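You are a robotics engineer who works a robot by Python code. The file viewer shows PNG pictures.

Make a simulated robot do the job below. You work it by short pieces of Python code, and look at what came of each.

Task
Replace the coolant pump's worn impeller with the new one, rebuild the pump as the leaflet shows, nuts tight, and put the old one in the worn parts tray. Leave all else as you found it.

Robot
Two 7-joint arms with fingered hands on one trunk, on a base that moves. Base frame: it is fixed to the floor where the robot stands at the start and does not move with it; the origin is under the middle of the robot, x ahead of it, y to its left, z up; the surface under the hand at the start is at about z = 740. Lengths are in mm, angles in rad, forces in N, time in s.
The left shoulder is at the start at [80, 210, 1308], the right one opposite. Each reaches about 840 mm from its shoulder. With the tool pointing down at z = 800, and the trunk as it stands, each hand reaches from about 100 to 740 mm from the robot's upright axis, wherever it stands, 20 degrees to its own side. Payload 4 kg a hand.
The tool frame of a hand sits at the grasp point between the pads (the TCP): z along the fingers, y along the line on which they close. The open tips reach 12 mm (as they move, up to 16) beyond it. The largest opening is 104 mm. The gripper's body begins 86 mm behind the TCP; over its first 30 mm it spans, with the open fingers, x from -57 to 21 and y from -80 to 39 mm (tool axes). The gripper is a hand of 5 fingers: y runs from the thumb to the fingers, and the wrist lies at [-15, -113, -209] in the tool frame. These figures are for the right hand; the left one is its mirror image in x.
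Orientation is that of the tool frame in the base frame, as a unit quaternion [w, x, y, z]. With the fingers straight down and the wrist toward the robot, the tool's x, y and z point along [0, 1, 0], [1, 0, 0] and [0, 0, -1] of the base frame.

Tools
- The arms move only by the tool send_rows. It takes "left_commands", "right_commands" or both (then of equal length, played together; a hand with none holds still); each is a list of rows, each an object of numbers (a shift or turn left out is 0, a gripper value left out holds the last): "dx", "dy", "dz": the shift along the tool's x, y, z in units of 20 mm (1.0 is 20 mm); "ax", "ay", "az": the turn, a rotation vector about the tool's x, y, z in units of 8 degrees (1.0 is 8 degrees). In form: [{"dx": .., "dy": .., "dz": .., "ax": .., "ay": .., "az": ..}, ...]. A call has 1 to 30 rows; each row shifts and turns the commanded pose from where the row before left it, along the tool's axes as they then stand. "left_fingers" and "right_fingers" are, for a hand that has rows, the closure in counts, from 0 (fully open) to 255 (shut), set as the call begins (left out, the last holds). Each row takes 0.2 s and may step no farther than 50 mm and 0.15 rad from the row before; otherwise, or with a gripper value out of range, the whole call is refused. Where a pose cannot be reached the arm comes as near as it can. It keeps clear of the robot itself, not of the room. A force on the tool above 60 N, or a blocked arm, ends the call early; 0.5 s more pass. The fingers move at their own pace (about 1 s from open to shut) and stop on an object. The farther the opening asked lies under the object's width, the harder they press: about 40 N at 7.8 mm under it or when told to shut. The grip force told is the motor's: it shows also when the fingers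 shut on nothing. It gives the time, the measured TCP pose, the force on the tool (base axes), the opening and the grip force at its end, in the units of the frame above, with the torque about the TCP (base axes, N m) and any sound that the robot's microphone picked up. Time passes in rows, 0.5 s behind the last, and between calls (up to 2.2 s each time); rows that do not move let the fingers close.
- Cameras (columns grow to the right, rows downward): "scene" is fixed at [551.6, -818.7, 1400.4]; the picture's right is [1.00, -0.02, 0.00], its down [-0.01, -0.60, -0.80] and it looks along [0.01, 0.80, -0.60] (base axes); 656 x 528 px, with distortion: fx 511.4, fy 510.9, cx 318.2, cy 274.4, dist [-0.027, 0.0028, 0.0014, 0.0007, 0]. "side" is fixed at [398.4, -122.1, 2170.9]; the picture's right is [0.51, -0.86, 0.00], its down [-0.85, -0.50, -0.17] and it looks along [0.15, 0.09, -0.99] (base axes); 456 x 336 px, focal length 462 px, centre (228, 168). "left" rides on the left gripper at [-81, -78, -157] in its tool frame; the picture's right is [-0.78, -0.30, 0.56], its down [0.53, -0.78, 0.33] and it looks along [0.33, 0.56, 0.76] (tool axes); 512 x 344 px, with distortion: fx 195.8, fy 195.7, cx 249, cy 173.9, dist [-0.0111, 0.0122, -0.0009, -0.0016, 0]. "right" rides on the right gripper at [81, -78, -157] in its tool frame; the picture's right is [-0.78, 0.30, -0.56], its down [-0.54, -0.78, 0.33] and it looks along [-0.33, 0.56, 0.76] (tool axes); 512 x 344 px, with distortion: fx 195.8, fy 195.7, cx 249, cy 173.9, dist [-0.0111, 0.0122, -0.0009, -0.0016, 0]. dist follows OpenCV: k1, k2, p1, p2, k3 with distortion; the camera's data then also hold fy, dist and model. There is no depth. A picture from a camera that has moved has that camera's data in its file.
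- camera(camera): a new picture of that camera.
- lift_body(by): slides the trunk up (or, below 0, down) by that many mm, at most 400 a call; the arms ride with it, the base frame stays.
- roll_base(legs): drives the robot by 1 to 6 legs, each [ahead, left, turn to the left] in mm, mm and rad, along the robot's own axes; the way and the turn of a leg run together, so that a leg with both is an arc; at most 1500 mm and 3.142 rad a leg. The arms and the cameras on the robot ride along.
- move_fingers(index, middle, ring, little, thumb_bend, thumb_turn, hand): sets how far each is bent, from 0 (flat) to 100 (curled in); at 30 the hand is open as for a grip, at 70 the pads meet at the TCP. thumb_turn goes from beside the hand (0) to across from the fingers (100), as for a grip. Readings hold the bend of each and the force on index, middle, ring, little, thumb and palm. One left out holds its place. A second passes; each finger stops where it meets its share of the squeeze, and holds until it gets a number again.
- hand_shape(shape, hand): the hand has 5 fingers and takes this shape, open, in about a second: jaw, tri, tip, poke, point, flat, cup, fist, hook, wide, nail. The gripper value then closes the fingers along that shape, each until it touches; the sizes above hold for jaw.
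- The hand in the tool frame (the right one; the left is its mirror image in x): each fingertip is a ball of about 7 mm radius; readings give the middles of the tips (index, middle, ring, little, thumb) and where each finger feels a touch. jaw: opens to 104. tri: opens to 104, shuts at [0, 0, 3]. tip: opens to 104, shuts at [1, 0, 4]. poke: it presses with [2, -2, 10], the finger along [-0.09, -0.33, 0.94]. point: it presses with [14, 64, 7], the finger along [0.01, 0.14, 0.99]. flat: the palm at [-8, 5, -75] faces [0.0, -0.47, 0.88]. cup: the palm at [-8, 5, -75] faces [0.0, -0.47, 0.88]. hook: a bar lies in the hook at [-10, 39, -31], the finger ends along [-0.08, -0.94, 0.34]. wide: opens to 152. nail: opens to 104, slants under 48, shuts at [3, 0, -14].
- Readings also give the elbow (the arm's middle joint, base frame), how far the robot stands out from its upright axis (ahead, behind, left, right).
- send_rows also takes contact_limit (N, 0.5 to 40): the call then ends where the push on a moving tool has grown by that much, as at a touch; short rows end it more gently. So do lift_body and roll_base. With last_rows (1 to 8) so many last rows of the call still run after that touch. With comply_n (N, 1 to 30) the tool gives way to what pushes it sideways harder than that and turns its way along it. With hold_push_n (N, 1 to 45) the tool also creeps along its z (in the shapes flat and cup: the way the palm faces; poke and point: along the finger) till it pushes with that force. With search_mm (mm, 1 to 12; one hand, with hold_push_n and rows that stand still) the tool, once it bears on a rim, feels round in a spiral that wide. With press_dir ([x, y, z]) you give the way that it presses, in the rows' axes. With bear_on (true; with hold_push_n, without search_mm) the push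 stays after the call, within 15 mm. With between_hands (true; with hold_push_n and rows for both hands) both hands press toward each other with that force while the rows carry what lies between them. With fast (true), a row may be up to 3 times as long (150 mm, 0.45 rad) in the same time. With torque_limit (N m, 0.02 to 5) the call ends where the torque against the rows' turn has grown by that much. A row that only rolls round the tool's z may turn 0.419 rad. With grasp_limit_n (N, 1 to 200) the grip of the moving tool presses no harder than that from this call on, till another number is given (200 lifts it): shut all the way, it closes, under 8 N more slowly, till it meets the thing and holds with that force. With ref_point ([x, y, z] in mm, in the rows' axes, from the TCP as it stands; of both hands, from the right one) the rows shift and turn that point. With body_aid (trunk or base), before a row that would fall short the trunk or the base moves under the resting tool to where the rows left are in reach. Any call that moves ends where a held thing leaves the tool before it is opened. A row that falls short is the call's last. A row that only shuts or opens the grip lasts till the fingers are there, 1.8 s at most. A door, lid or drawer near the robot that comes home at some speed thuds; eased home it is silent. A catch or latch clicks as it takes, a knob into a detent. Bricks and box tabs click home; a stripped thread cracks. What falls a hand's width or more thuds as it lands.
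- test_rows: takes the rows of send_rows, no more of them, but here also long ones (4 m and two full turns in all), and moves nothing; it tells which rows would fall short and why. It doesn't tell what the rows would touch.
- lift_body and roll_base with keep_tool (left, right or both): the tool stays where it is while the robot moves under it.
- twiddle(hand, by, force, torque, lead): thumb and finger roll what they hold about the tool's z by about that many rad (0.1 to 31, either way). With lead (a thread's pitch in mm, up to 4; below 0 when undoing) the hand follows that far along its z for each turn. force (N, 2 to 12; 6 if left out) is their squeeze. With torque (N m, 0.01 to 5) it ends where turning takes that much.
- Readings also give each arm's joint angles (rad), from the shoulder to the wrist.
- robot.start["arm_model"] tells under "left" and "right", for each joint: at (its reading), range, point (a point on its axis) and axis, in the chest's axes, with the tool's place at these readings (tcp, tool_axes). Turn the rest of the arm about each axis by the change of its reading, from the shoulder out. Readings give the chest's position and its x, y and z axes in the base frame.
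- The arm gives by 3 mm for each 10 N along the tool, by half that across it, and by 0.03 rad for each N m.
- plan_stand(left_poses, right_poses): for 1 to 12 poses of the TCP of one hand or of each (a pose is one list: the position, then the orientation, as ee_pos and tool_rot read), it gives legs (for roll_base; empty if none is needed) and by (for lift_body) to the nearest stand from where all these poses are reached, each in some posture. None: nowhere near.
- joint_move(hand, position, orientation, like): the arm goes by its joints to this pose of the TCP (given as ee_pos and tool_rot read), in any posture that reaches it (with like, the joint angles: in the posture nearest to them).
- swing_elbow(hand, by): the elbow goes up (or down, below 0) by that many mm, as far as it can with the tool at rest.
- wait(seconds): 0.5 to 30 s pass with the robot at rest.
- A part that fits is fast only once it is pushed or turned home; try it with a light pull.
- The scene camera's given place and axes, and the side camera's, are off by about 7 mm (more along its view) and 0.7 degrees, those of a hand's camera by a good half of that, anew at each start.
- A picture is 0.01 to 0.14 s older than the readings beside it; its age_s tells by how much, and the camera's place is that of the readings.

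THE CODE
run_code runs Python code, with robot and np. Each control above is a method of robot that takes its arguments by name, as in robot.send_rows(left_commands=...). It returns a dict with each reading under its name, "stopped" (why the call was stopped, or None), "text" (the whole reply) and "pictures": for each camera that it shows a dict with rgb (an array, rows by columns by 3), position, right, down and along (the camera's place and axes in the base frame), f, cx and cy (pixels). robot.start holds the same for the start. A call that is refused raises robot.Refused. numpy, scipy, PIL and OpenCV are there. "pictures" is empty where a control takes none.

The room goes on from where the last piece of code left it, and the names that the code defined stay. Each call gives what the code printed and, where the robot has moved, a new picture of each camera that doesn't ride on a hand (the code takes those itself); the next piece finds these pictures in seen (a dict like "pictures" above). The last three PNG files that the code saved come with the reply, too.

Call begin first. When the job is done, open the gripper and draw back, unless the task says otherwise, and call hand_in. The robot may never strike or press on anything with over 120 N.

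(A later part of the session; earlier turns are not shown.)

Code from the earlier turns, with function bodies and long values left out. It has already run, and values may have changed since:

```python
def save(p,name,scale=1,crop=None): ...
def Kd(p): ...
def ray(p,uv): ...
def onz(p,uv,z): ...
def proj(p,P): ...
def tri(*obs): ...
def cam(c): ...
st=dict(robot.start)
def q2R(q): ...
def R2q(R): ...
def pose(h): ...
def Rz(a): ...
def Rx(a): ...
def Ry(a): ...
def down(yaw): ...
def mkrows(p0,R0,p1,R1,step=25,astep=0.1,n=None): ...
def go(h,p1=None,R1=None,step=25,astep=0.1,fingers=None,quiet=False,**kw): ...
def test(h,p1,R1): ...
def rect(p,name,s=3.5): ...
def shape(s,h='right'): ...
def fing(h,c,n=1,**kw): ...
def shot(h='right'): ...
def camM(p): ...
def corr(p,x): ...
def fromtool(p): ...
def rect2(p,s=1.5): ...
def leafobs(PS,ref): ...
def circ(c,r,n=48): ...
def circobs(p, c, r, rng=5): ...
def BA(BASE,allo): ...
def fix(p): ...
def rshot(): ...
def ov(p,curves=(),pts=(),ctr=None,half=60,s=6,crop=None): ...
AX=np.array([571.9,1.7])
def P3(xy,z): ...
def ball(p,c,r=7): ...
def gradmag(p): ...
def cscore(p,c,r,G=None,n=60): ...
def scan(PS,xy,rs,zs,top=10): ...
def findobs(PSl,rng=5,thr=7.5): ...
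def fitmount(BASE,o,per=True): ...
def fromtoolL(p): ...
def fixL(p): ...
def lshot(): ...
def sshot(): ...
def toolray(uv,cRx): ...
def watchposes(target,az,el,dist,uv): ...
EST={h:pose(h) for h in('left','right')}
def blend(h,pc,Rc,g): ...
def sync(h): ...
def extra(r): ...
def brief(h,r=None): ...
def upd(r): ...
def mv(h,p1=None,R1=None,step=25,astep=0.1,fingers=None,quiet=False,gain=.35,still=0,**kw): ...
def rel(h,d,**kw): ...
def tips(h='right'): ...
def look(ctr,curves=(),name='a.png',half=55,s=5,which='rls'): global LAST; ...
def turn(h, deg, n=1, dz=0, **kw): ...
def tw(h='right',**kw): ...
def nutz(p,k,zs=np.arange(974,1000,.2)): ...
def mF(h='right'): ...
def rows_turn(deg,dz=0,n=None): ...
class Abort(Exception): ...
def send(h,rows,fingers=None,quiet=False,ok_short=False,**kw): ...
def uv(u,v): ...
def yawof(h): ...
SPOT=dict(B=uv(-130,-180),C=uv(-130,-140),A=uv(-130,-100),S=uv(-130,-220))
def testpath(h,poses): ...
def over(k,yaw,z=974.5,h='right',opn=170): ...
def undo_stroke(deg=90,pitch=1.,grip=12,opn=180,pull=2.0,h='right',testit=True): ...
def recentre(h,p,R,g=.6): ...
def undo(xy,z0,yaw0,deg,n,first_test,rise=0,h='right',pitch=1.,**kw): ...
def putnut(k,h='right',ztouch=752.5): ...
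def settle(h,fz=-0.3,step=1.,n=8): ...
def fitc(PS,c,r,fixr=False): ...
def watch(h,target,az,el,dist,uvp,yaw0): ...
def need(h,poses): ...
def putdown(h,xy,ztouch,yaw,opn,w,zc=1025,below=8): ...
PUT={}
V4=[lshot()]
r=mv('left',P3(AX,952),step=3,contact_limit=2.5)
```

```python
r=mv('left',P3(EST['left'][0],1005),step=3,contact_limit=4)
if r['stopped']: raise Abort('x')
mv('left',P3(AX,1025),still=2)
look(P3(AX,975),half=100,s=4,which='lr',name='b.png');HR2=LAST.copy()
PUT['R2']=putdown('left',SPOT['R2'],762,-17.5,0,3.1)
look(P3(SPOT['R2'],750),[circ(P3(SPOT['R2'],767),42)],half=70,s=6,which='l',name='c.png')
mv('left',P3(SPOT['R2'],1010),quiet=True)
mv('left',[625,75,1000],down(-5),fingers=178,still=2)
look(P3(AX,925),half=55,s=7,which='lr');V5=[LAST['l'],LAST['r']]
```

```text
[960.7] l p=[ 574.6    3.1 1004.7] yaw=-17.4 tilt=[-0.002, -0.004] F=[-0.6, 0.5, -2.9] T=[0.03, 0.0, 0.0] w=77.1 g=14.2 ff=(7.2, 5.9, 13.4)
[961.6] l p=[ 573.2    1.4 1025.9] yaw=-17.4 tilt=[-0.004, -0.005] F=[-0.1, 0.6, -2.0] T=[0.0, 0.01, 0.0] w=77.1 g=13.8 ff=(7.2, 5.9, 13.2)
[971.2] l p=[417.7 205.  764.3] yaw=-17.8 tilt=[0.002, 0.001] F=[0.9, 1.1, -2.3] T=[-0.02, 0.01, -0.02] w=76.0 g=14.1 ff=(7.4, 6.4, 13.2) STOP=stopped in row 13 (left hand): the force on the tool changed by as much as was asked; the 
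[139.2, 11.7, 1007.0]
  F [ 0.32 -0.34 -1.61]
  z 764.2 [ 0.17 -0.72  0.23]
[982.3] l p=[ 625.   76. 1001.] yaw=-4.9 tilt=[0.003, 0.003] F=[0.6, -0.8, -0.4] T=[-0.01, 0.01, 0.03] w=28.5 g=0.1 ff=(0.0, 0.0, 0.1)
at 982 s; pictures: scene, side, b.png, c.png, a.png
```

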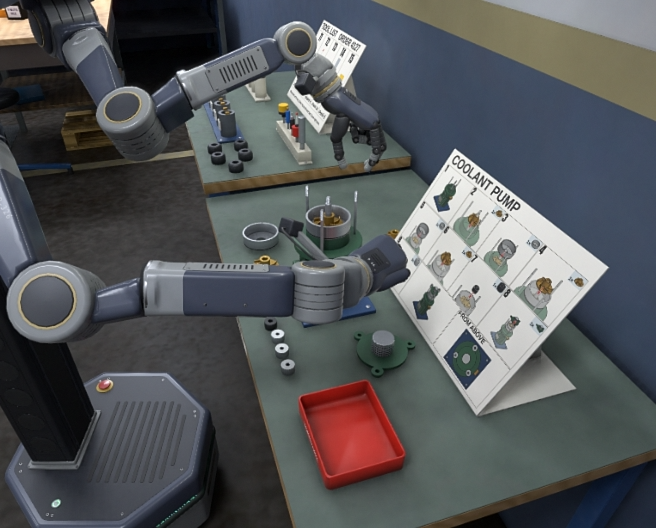

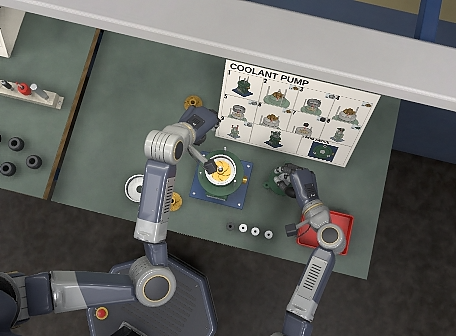

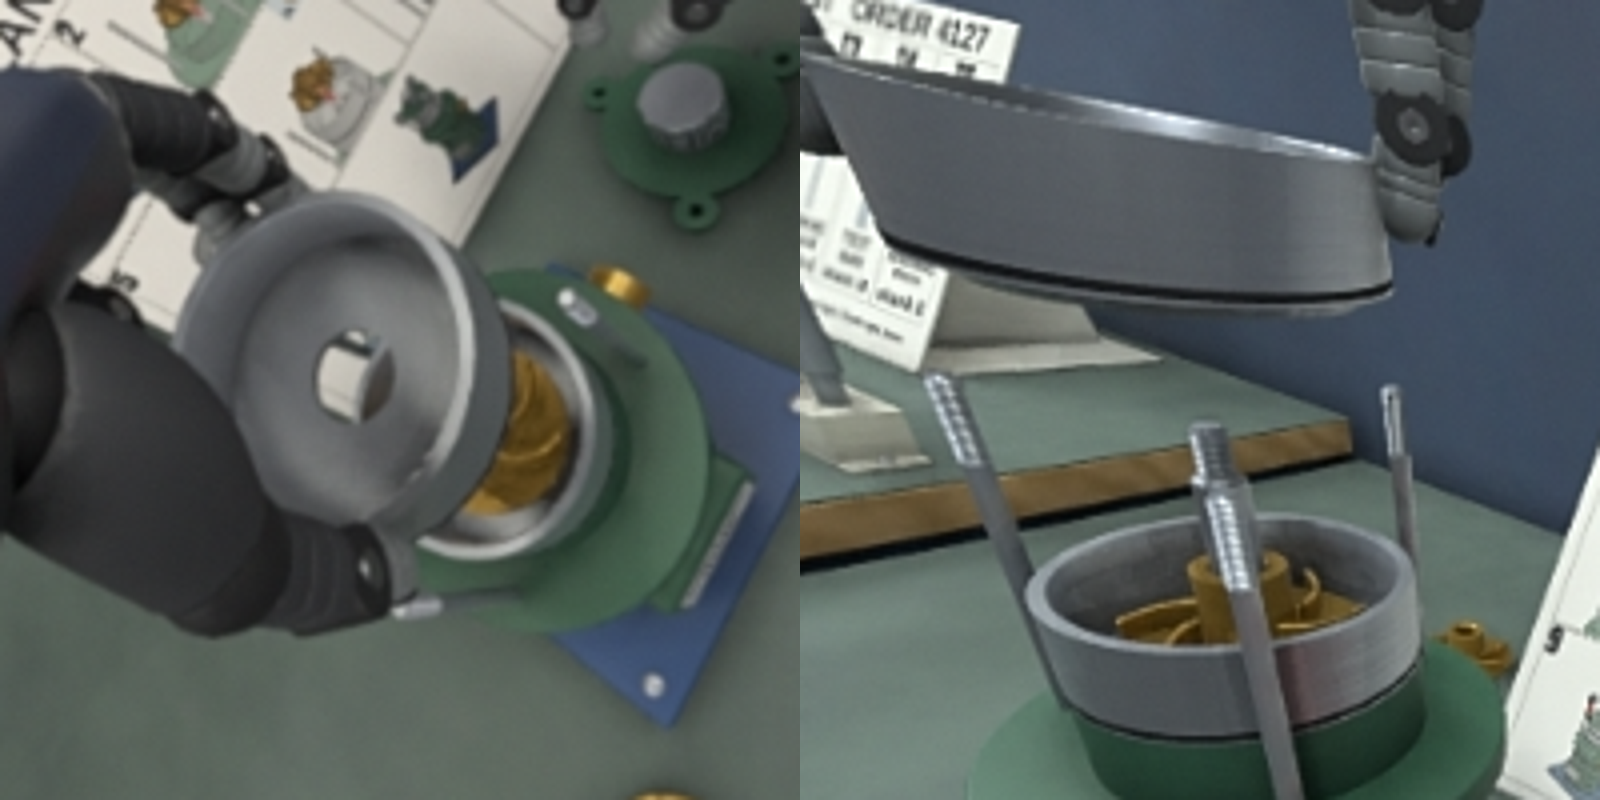

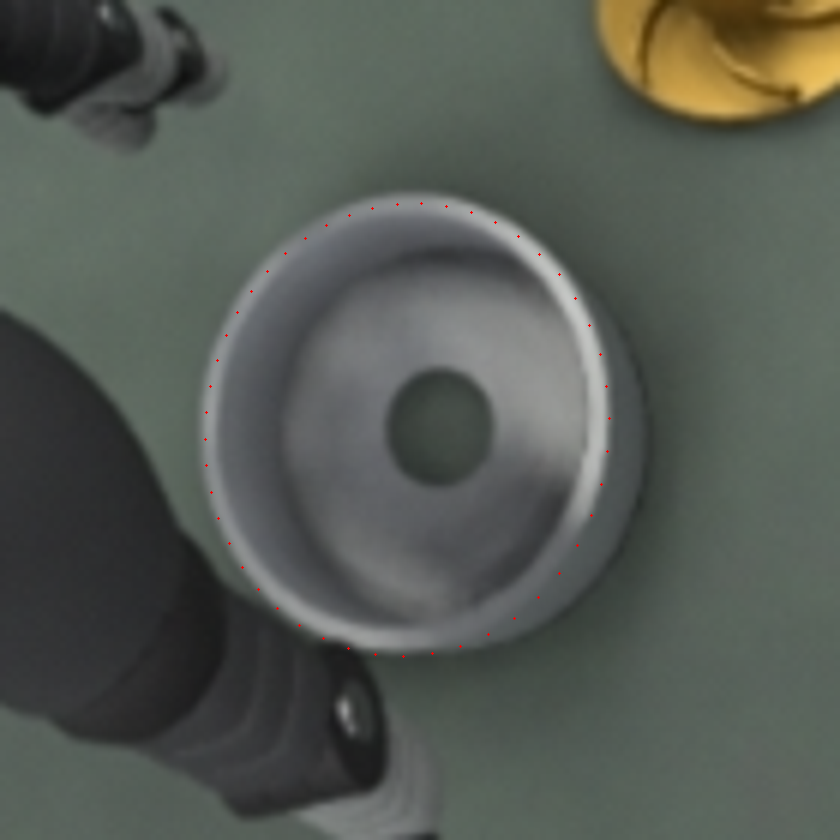

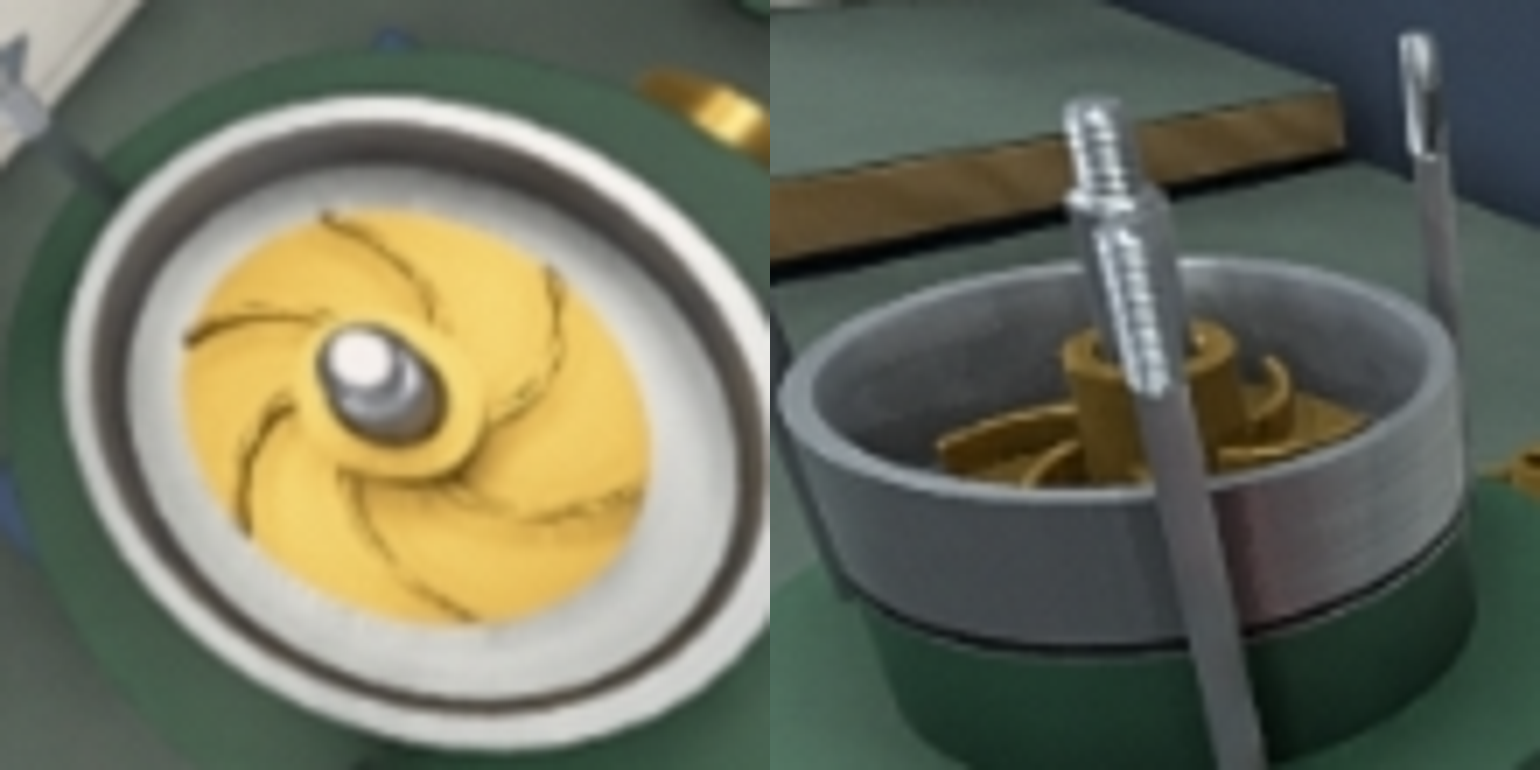

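```python
def grab_hub(h,xy,ztop,yaw,zc=1000,grip=14,opn=188,dz=-2.3):
    need(h,[(P3(xy,zc),down(yaw)),(P3(xy,ztop-4),down(yaw))])
    mv(h,P3(xy,zc),down(yaw),fingers=opn,quiet=True,still=2)
    recentre(h,P3(xy,zc-8),down(yaw))
    r=mv(h,P3(xy,ztop+14),step=4,contact_limit=2.5)
    if r['stopped']: raise Abort('touch')
    recentre(h,P3(xy,ztop+12),down(yaw))
    r=mv(h,P3(xy,ztop+dz),step=1.5,contact_limit=2)
    if r['stopped']:
        tips(h)
        if EST[h][0][2]>ztop+1: raise Abort('touch high')
        rel(h,[0,0,.7],gain=0,quiet=True)
    send(h,[{}]*7,fingers=255,grasp_limit_n=grip);tips(h);print('  mid',st[h+'_fingertips'][1],mF(h))
    return pose(h)
G2=grab_hub('left',AX,934.3,17)
look(P3(AX,945),[circ(P3(AX,934.3),11,24)],half=80,s=5,which='lr',name='b.png')
for i in range(2):
    rel('left',[0,0,3],still=3);print(mF('left'))
look(P3(AX,945),[circ(P3(AX,934.3),11,24)],half=80,s=5,which='lr')
```

```text
[987.4] l p=[572.3   1.4 948. ] yaw=16.8 tilt=[-0.006, 0.002] F=[-0.7, -0.3, 0.2] T=[-0.02, -0.01, -0.02] w=26.1 g=0.1 ff=(0.0, 0.0, 0.1)
[990.3] l p=[570.8   3.  931.1] yaw=16.8 tilt=[0.003, 0.0] F=[-0.5, -0.8, 0.7] T=[0.02, -0.02, -0.01] w=26.1 g=0.1 ff=(0.0, 0.2, 0.0)
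[992.4] l p=[570.8   2.9 931.1] yaw=16.8 tilt=[0.003, 0.0] F=[-0.2, 0.3, -0.2] T=[-0.03, 0.02, -0.02] w=10.4 g=9.6 ff=(7.3, 4.3, 11.1)
   tips [-8.6 12.6  5.4] [  0.5 -15.9   3. ] touch [[-7.4, 9.1, 4.9], [6.2, 8.8, 4.0], None, None, [0.0, -10.5, 3.4]] meanF None
  mid [9.2, 12.6, 4.0] [ 0.23 -0.03  0.19]
[993.9] l p=[571.6   2.6 935.3] yaw=16.8 tilt=[0.003, 0.0] F=[-0.2, -0.1, -1.7] T=[-0.03, -0.05, 0.01] w=10.4 g=10.3 ff=(7.2, 3.9, 10.8)
[ 0.29  0.06 -1.2 ]
[995.2] l p=[570.9   2.9 938. ] yaw=16.8 tilt=[0.006, 0.001] F=[1.1, 0.5, -1.7] T=[0.01, -0.02, 0.02] w=11.0 g=12.0 ff=(8.2, 4.3, 11.0)
[ 0.61  0.52 -1.38]
at 995 s; pictures: scene, side, b.png, a.png
```

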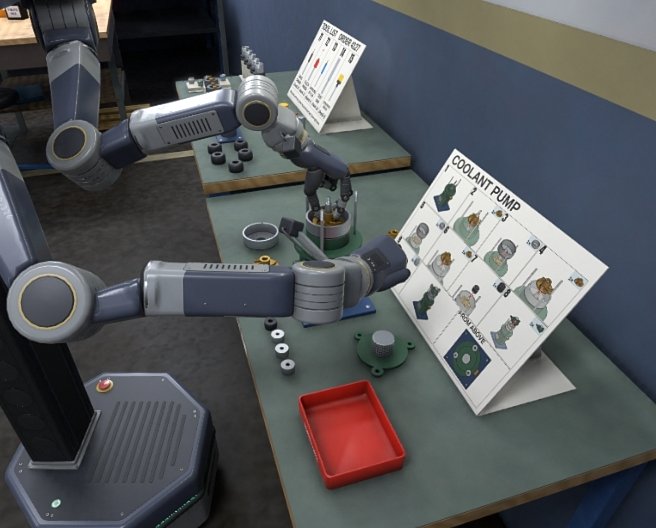

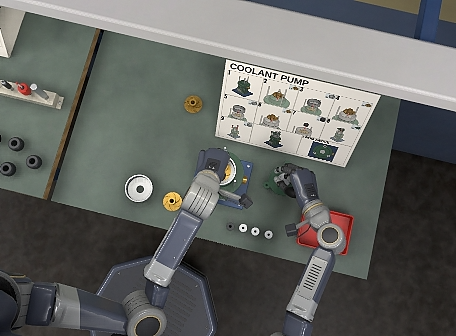

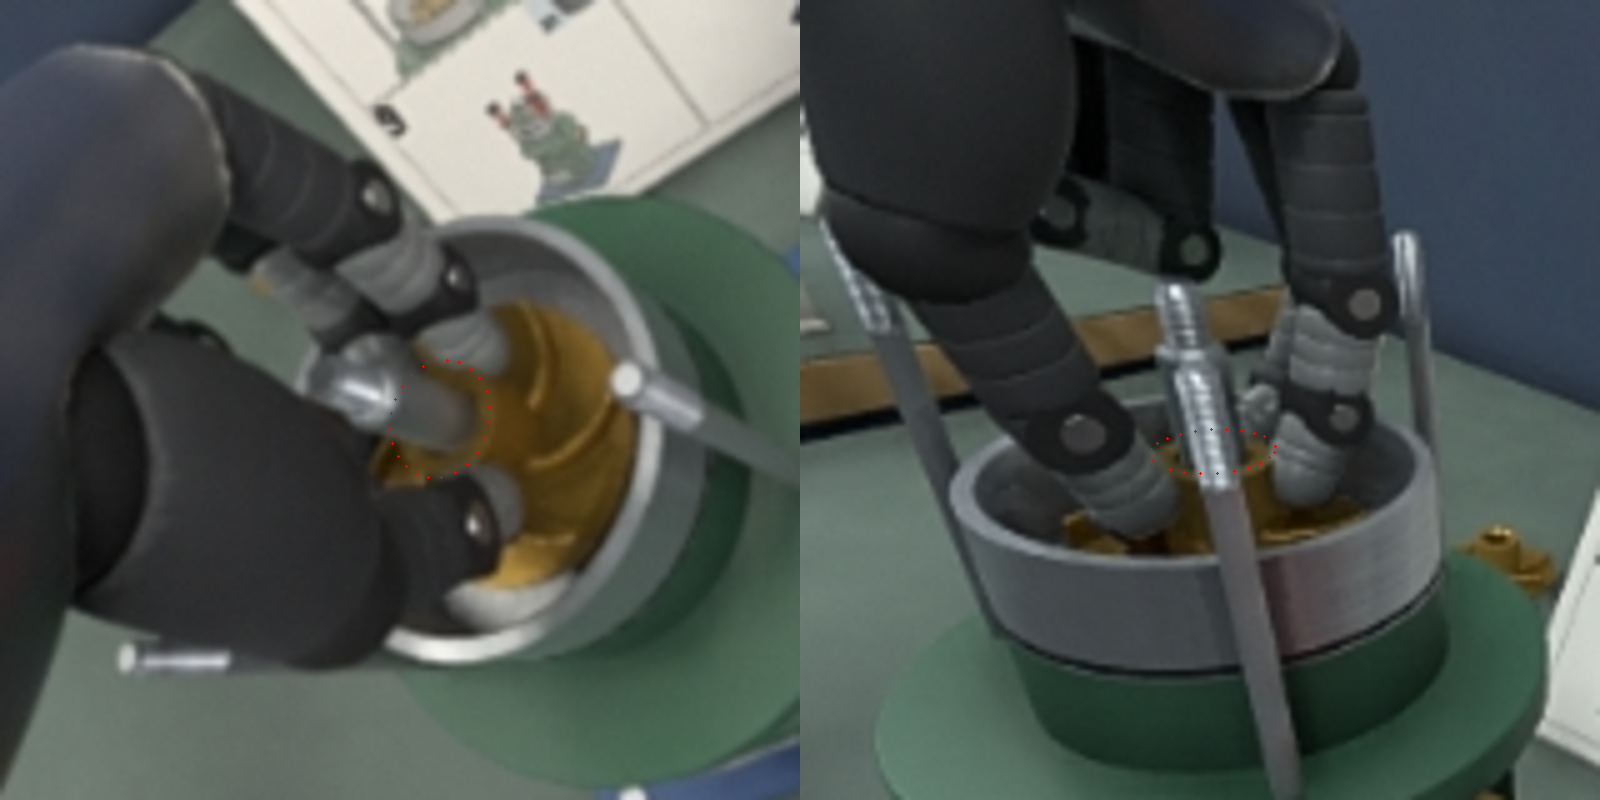

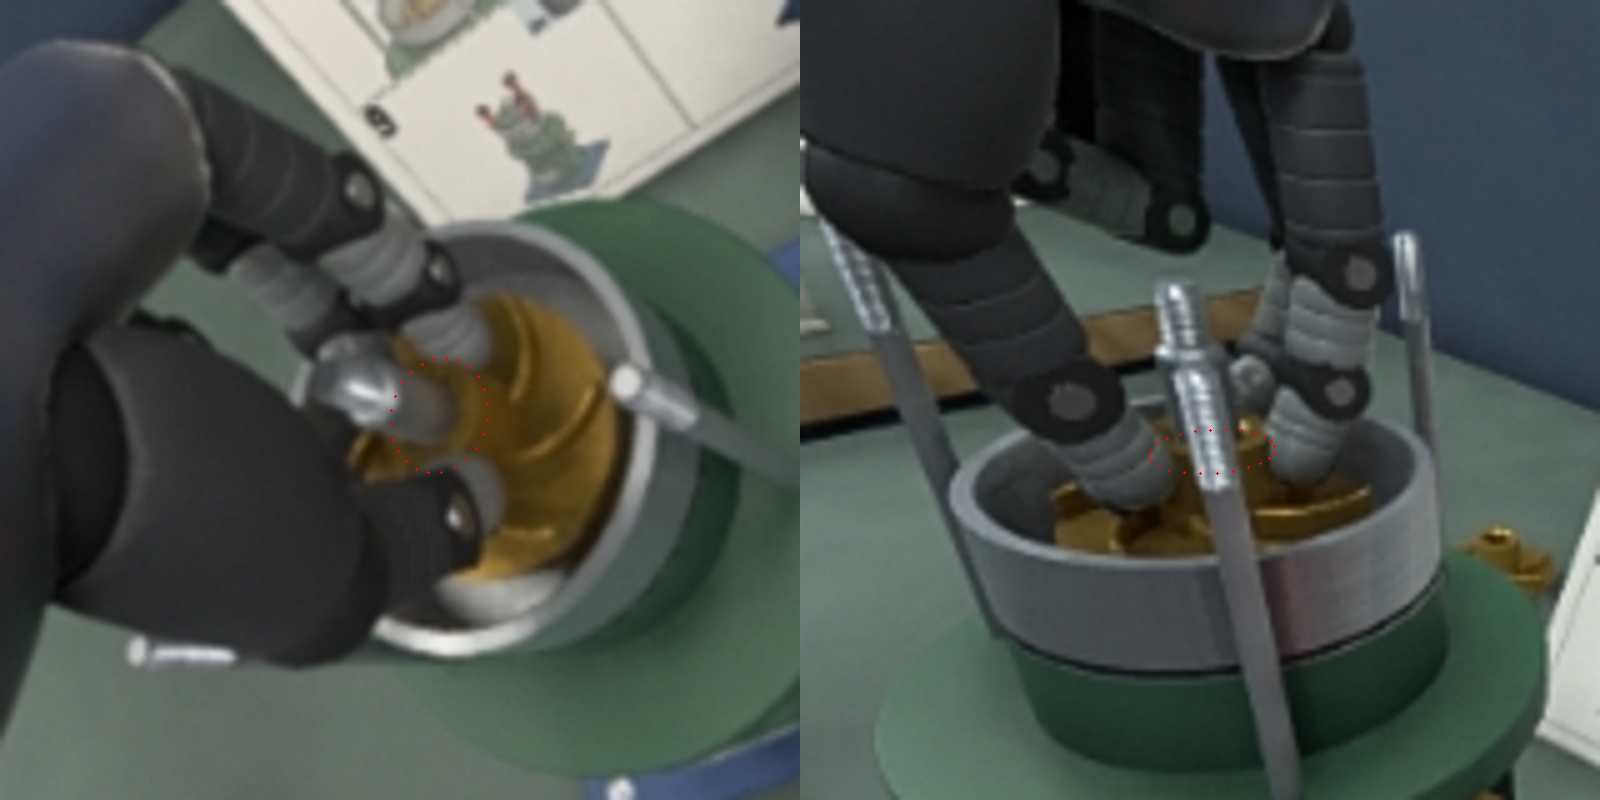

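```python
r=mv('left',P3(EST['left'][0],1000),step=3,contact_limit=4)
if r['stopped']: raise Abort('x')
mv('left',P3(AX,1025),still=2)
look(P3(AX,985),half=70,s=6,which='lr',name='b.png');H2=LAST.copy()
PUT['I2']=putdown('left',SPOT['I2'],763,0,170,1.1)
look(P3(SPOT['I2'],750),[circ(P3(SPOT['I2'],765),11,24),circ(P3(SPOT['I2'],744),29)],half=50,s=8,which='l',name='c.png')
mv('left',P3(SPOT['I2'],1010),quiet=True)
mv('left',P3(AX,1010),down(-17.5),fingers=10,still=3)
recentre('left',P3(AX,995),down(-17.5))
r=mv('left',P3(AX,927),step=3,contact_limit=2.5)
look(P3(AX,940),[circ(P3(AX,932),42)],half=100,s=4,which='lr')
```

```text
[999.9] l p=[ 571.     0.6 1001.1] yaw=16.7 tilt=[0.003, 0.0] F=[-1.7, -0.7, -1.3] T=[-0.01, 0.0, 0.0] w=9.2 g=14.1 ff=(10.7, 7.0, 12.9)
[1000.6] l p=[ 573.     1.9 1026.9] yaw=16.8 tilt=[0.003, 0.0] F=[0.1, -0.1, -1.0] T=[0.0, 0.0, -0.03] w=9.2 g=13.9 ff=(10.6, 7.1, 12.8)
[1009.6] l p=[552.2 204.8 765.5] yaw=0.3 tilt=[0.001, -0.001] F=[0.3, -0.3, 0.0] T=[-0.02, -0.02, -0.03] w=10.5 g=14.0 ff=(12.0, 7.0, 13.1) STOP=stopped in row 12 (left hand): the force on the tool changed by as much as was asked; the 
[198.4, 39.0, 1007.2]
  F [-0.17 -0.16 -0.21]
[1019.6] l p=[ 570.7    2.  1009.3] yaw=-17.7 tilt=[-0.006, 0.005] F=[-0.3, 0.6, 0.9] T=[-0.02, -0.01, 0.01] w=96.5 g=0.0 ff=(0.1, 0.0, 0.0)
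[1025.2] l p=[571.9   0.2 927.8] yaw=-17.6 tilt=[0.004, -0.005] F=[0.7, -1.2, 0.0] T=[-0.01, 0.0, 0.03] w=96.5 g=0.2 ff=(0.0, 0.0, 0.0)
at 1025 s; pictures: scene, side, b.png, c.png, a.png
```

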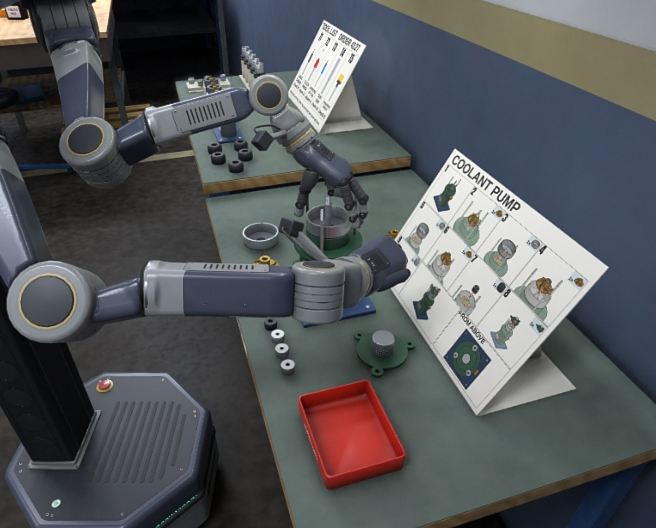

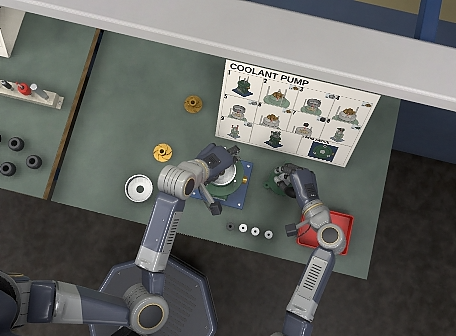

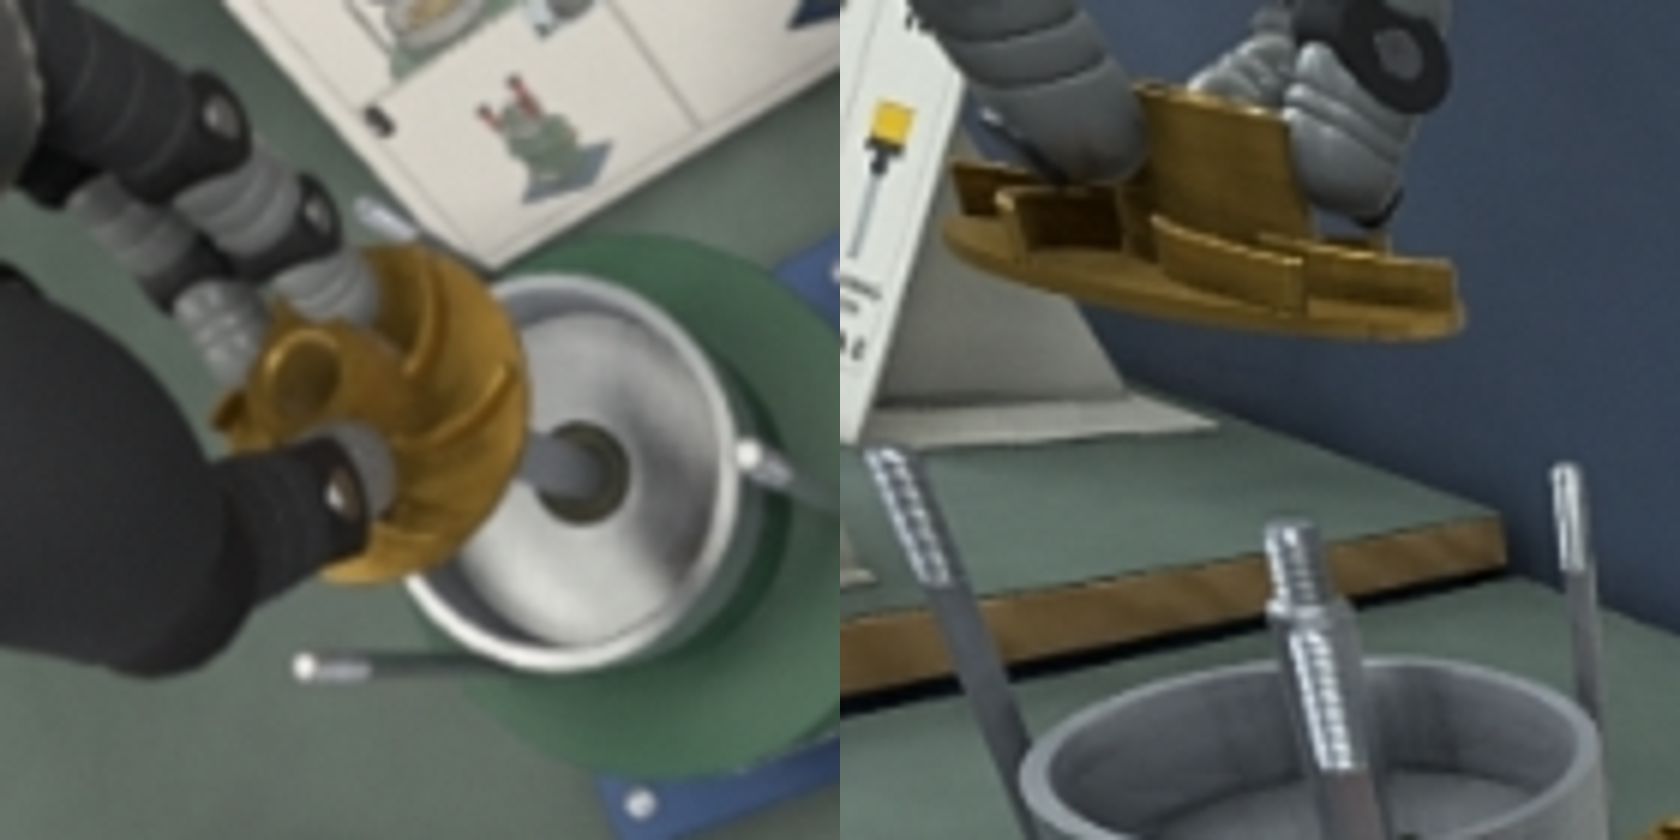

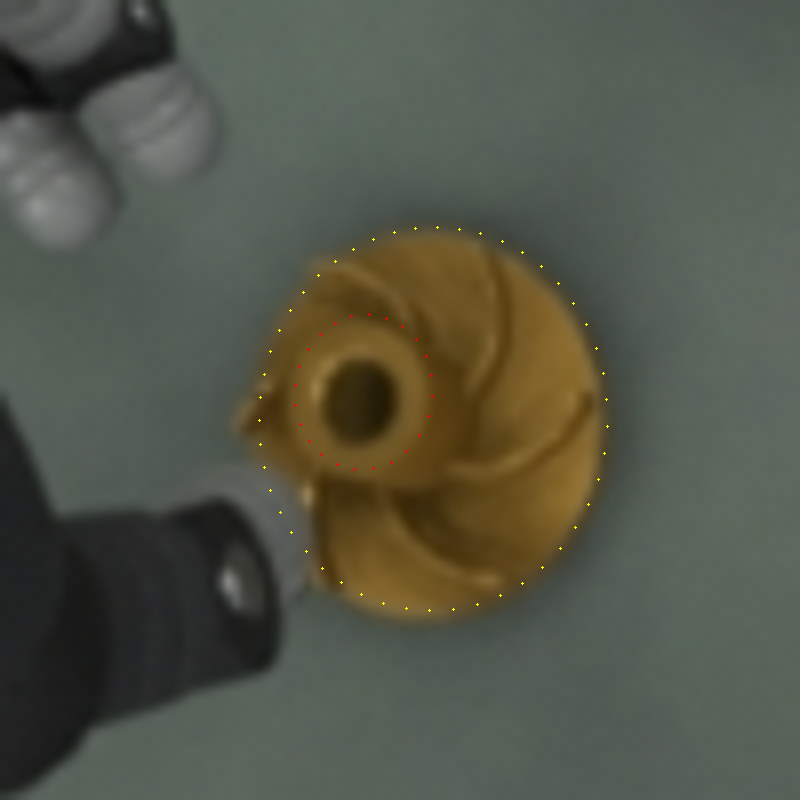

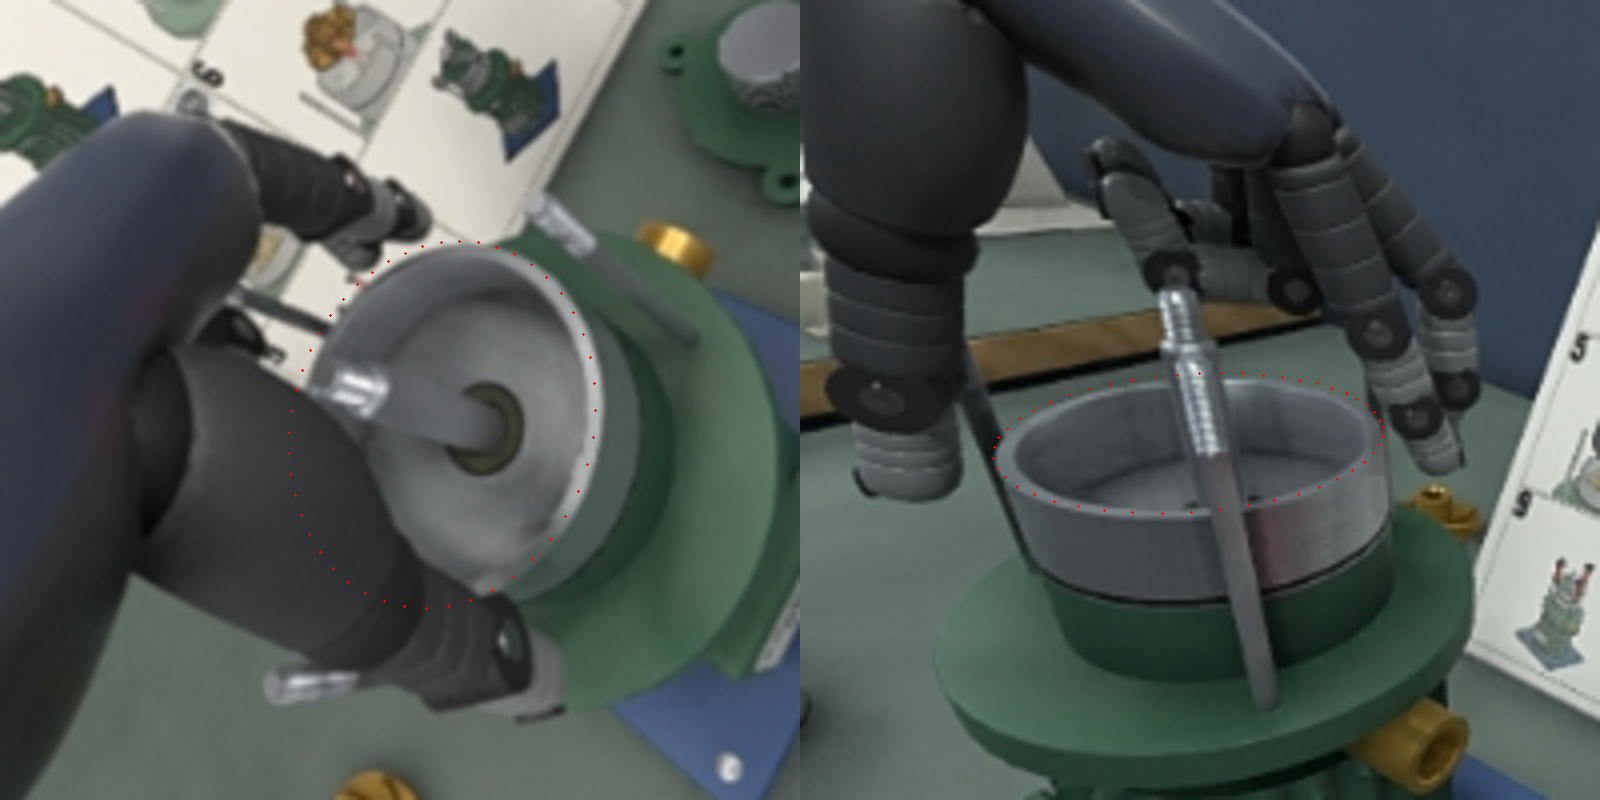

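```python
r=mv('left',P3(AX,925.5),step=1.5,contact_limit=2.5)
send('left',[{}]*8,fingers=255,grasp_limit_n=14);tips('left');print(st['left_fingertips'][1],mF('left'))
GR1=pose('left')
for i in range(3):
    rel('left',[0,0,3],still=3);print(mF('left'))
    if mF('left')[2]<-8: raise Abort('stuck')
r=mv('left',P3(AX,1005),step=3,contact_limit=4)
if r['stopped']: raise Abort('x')
mv('left',P3(AX,1025),still=2)
look(P3(AX,975),half=100,s=4,which='lr',name='b.png');HR1=LAST.copy()
PUT['R1']=putdown('left',SPOT['R1'],762,-17.5,0,3.1)
look(P3(SPOT['R1'],750),[circ(P3(SPOT['R1'],767),42)],half=70,s=6,which='l',name='c.png')
mv('left',P3(SPOT['R1'],1010),quiet=True)
mv('left',[625,70,995],down(-5),fingers=178,still=2)
look(P3(AX,905),half=50,s=8,which='lr');V6=[LAST['l'],LAST['r']]
```

```text
[1025.9] l p=[572.8   1.6 926.8] yaw=-17.7 tilt=[0.004, -0.005] F=[0.6, -0.3, -0.2] T=[-0.01, 0.01, -0.01] w=96.5 g=0.0 ff=(0.0, 0.0, 0.0)
[1028.2] l p=[572.4   2.  926.5] yaw=-17.6 tilt=[0.005, -0.006] F=[-1.9, 0.0, -0.4] T=[-0.02, -0.03, 0.03] w=80.1 g=14.0 ff=(2.2, 7.2, 12.0)
   tips [-7.9 49.1  5. ] [ -0.3 -44.6   2.5] touch [[-9.5, 42.3, -4.1], [6.1, 43.0, 4.1], None, None, [0.3, -40.3, 3.5]] meanF None
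[8.8, 47.3, 3.8] [-0.67  0.42 -0.03]
[1029.1] l p=[572.1   1.1 928.3] yaw=-17.7 tilt=[0.004, -0.005] F=[-0.5, 0.5, -2.3] T=[0.05, 0.0, 0.0] w=80.0 g=14.6 ff=(2.4, 7.7, 11.7)
[-0.78  0.41 -1.86]
[1030.0] l p=[572.5   2.4 931.3] yaw=-17.6 tilt=[0.004, -0.005] F=[-0.1, -0.5, -3.4] T=[0.01, 0.01, -0.01] w=80.0 g=14.1 ff=(2.9, 8.2, 11.4)
[ 0.24 -0.15 -3.15]
[1030.9] l p=[572.5   1.5 933.7] yaw=-17.6 tilt=[0.004, -0.005] F=[0.8, -0.5, -3.4] T=[0.02, 0.0, 0.03] w=80.0 g=14.0 ff=(2.8, 8.1, 11.4)
[-0.25  0.04 -3.44]
[1036.1] l p=[ 572.4    1.  1004.7] yaw=-17.6 tilt=[0.004, -0.005] F=[-0.4, 0.0, -3.5] T=[0.0, 0.02, 0.0] w=81.3 g=14.1 ff=(3.1, 8.1, 11.4)
[1036.8] l p=[ 571.6    1.6 1024.9] yaw=-17.6 tilt=[0.004, -0.005] F=[0.2, 1.0, -3.5] T=[-0.03, 0.02, 0.01] w=81.3 g=13.3 ff=(3.2, 8.2, 11.5)
[1047.7] l p=[509.  326.7 768.1] yaw=-17.6 tilt=[0.004, 0.001] F=[0.2, 0.2, -1.8] T=[-0.02, -0.07, 0.0] w=84.7 g=14.1 ff=(3.0, 7.9, 11.5) STOP=stopped in row 11 (left hand): the force on the tool changed by as much as was asked; the 
[277.2, 104.8, 1026.0]
  F [ 0.24  0.38 -1.32]
  z 767.6 [-0.29  0.3  -0.49]
  z 766.4 [0.09 0.7  0.37]
[1065.8] l p=[623.9  70.9 994.3] yaw=-5.3 tilt=[0.001, -0.001] F=[0.0, -0.1, -0.7] T=[-0.02, 0.01, -0.02] w=30.7 g=0.0 ff=(0.0, 0.1, 0.0)
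at 1066 s; pictures: scene, side, b.png, c.png, a.png
```

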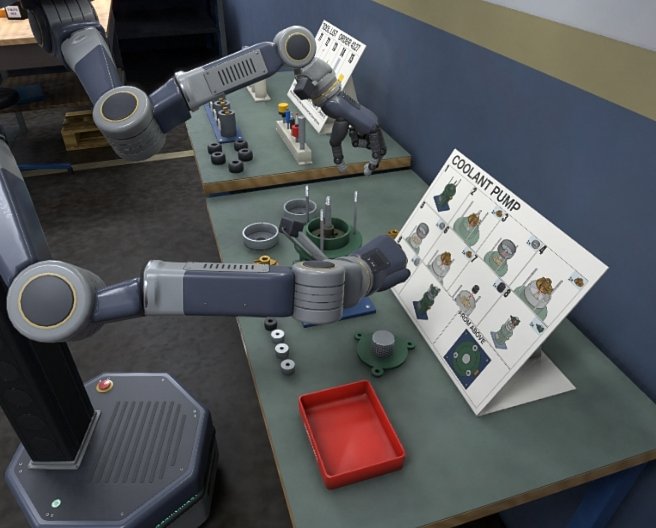

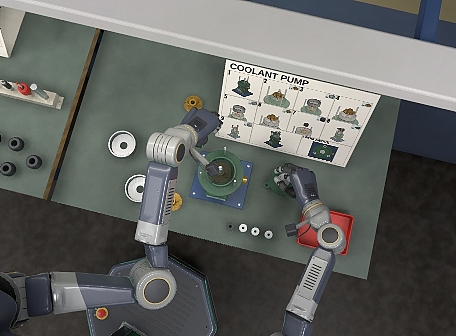

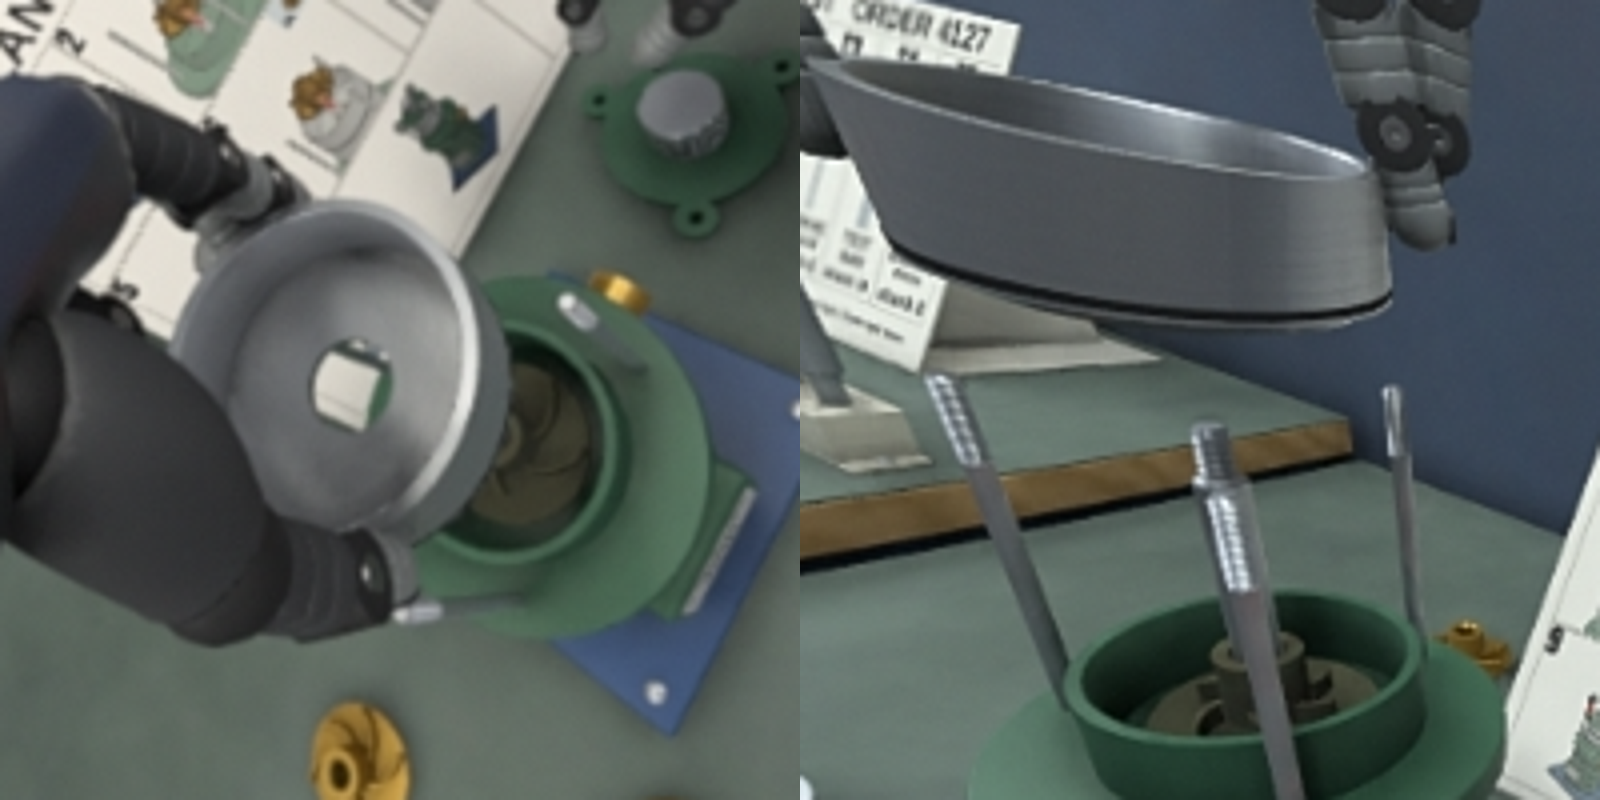

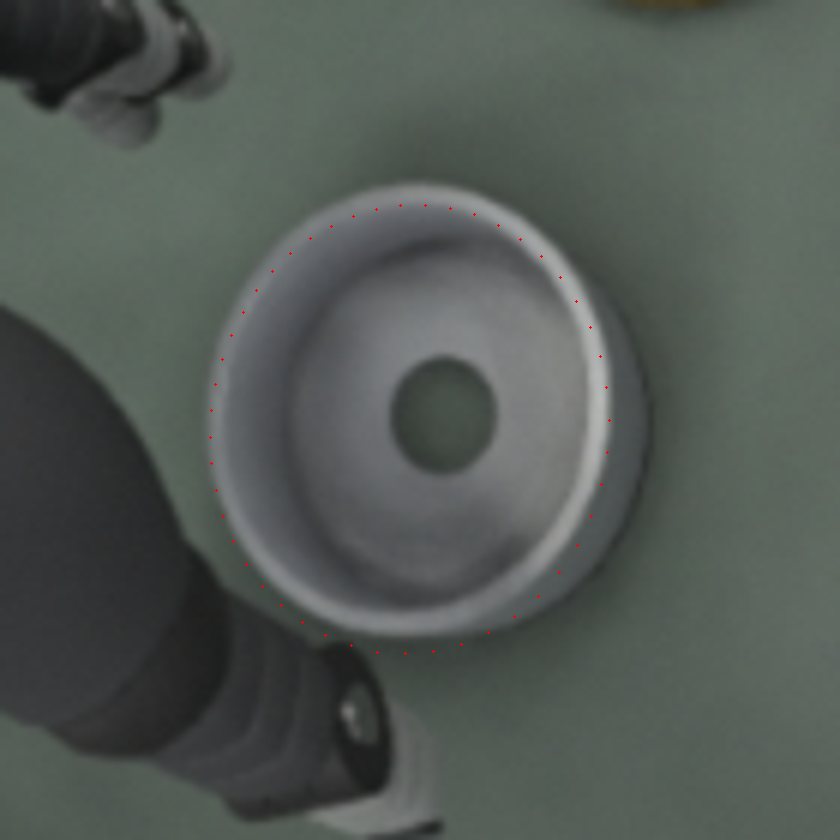

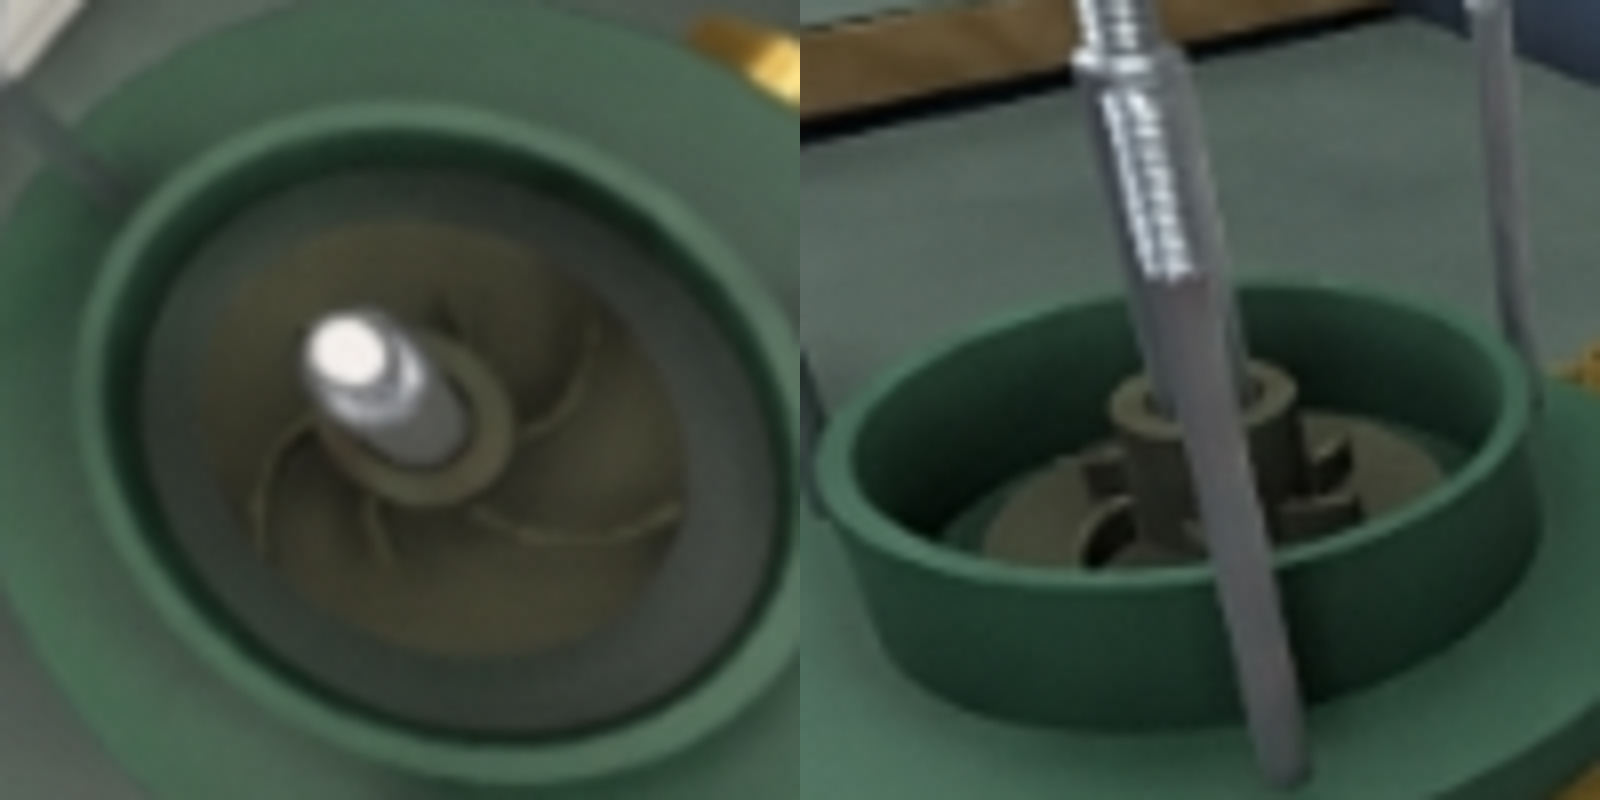

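```python
print('hub',fitc(V6,P3(AX,909),11,True),'casing',fitc(V6,P3(AX,906),42,True),fitc(V6,P3(AX,906),38.5,True))
scan(V6,AX,np.arange(9,13,.5),np.arange(900,916,.5),3);scan(V6,AX,np.arange(36,44,.5),np.arange(898,912,.5),3)
LWP,LWR=watch('left',P3(AX,945),106,22,245,(400,125),-20);print(LWP)
need('left',[([620,180,990],down(-15)),(LWP+[0,10,50],LWR),(LWP,LWR)])
mv('left',[620,180,990],down(-15),fingers=235);mv('left',LWP+[0,10,50],LWR);mv('left',LWP,LWR);print(st['left_elbow'])
sync('right')
mv('right',[620,-150,1010],down(17))
shape('tri');send('right',[{}]*3,fingers=190,quiet=True)
need('right',[(P3(AX,1010),down(16.5)),(P3(AX,905),down(16.5))])
mv('right',P3(AX,1010),down(16.5),still=2);recentre('right',P3(AX,995),down(16.5))
r=mv('right',P3(AX,935),step=4,contact_limit=2.5);tips();print(st['right_elbow'])
look(P3(AX,940),[circ(P3(AX,909),11,24)],half=90,s=4,which='rls')
```

```text
hub (array([571.64,   2.27, 905.93,  12.54]), np.float64(4.69)) casing (array([571.12,   2.6 , 906.51,  41.67]), np.float64(3.6)) (array([571.28,   2.35, 904.05,  40.04]), np.float64(5.76))
r 11.5 z 906.5 4.57
r 11.0 z 900.0 3.26
r 11.5 z 913.5 3.2
r 38.5 z 904.5 5.34
r 39.0 z 902.0 4.87
r 42.0 z 904.0 3.98
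[627.58 152.71 899.56]
[1067.4] l p=[620.1 178.5 989.7] yaw=-15.0 tilt=[0.001, -0.004] F=[-0.1, 0.7, -0.6] T=[-0.01, 0.01, -0.03] w=7.9 g=0.1 ff=(0.0, 0.0, 0.0)
[1069.6] l p=[627.7 164.7 950.2] yaw=-22.5 tilt=[0.062, -0.62] F=[-0.5, 0.1, 0.0] T=[-0.02, -0.01, 0.0] w=8.1 g=0.1 ff=(0.0, 0.1, 0.1)
[1071.2] l p=[626.9 153.5 900. ] yaw=-22.6 tilt=[0.062, -0.616] F=[-0.4, -0.4, -0.1] T=[-0.01, -0.01, -0.02] w=8.1 g=0.1 ff=(0.0, 0.0, 0.1)
[334.5, 108.9, 1096.7]
[1073.2] r p=[ 619.4 -149.  1012.2] yaw=16.8 tilt=[-0.001, -0.002] F=[0.4, 0.0, 0.7] T=[0.02, -0.02, 0.01] w=4.9 g=0.0 ff=(0.1, 0.1, 0.0)
[1078.6] r p=[ 571.2    1.2 1008.9] yaw=16.8 tilt=[-0.002, -0.003] F=[-0.1, 0.4, -0.1] T=[0.02, 0.0, -0.03] w=28.4 g=0.0 ff=(0.0, 0.1, 0.0)
[1082.9] r p=[572.3   1.6 942.3] yaw=16.3 tilt=[-0.004, 0.001] F=[0.1, 0.3, -0.3] T=[0.03, -0.01, -0.07] w=28.4 g=0.0 ff=(0.0, 0.6, 0.0) STOP=stopped in row 16 (right hand): the force on the tool changed by as much as was asked; the
   tips [ 7.9 21.1  4.6] [  0.  -21.1   2.8] touch [None, [-2.1, 52.5, -28.8], None, None, None] meanF None
[349.3, -324.3, 1161.2]
at 1083 s; pictures: scene, side
```

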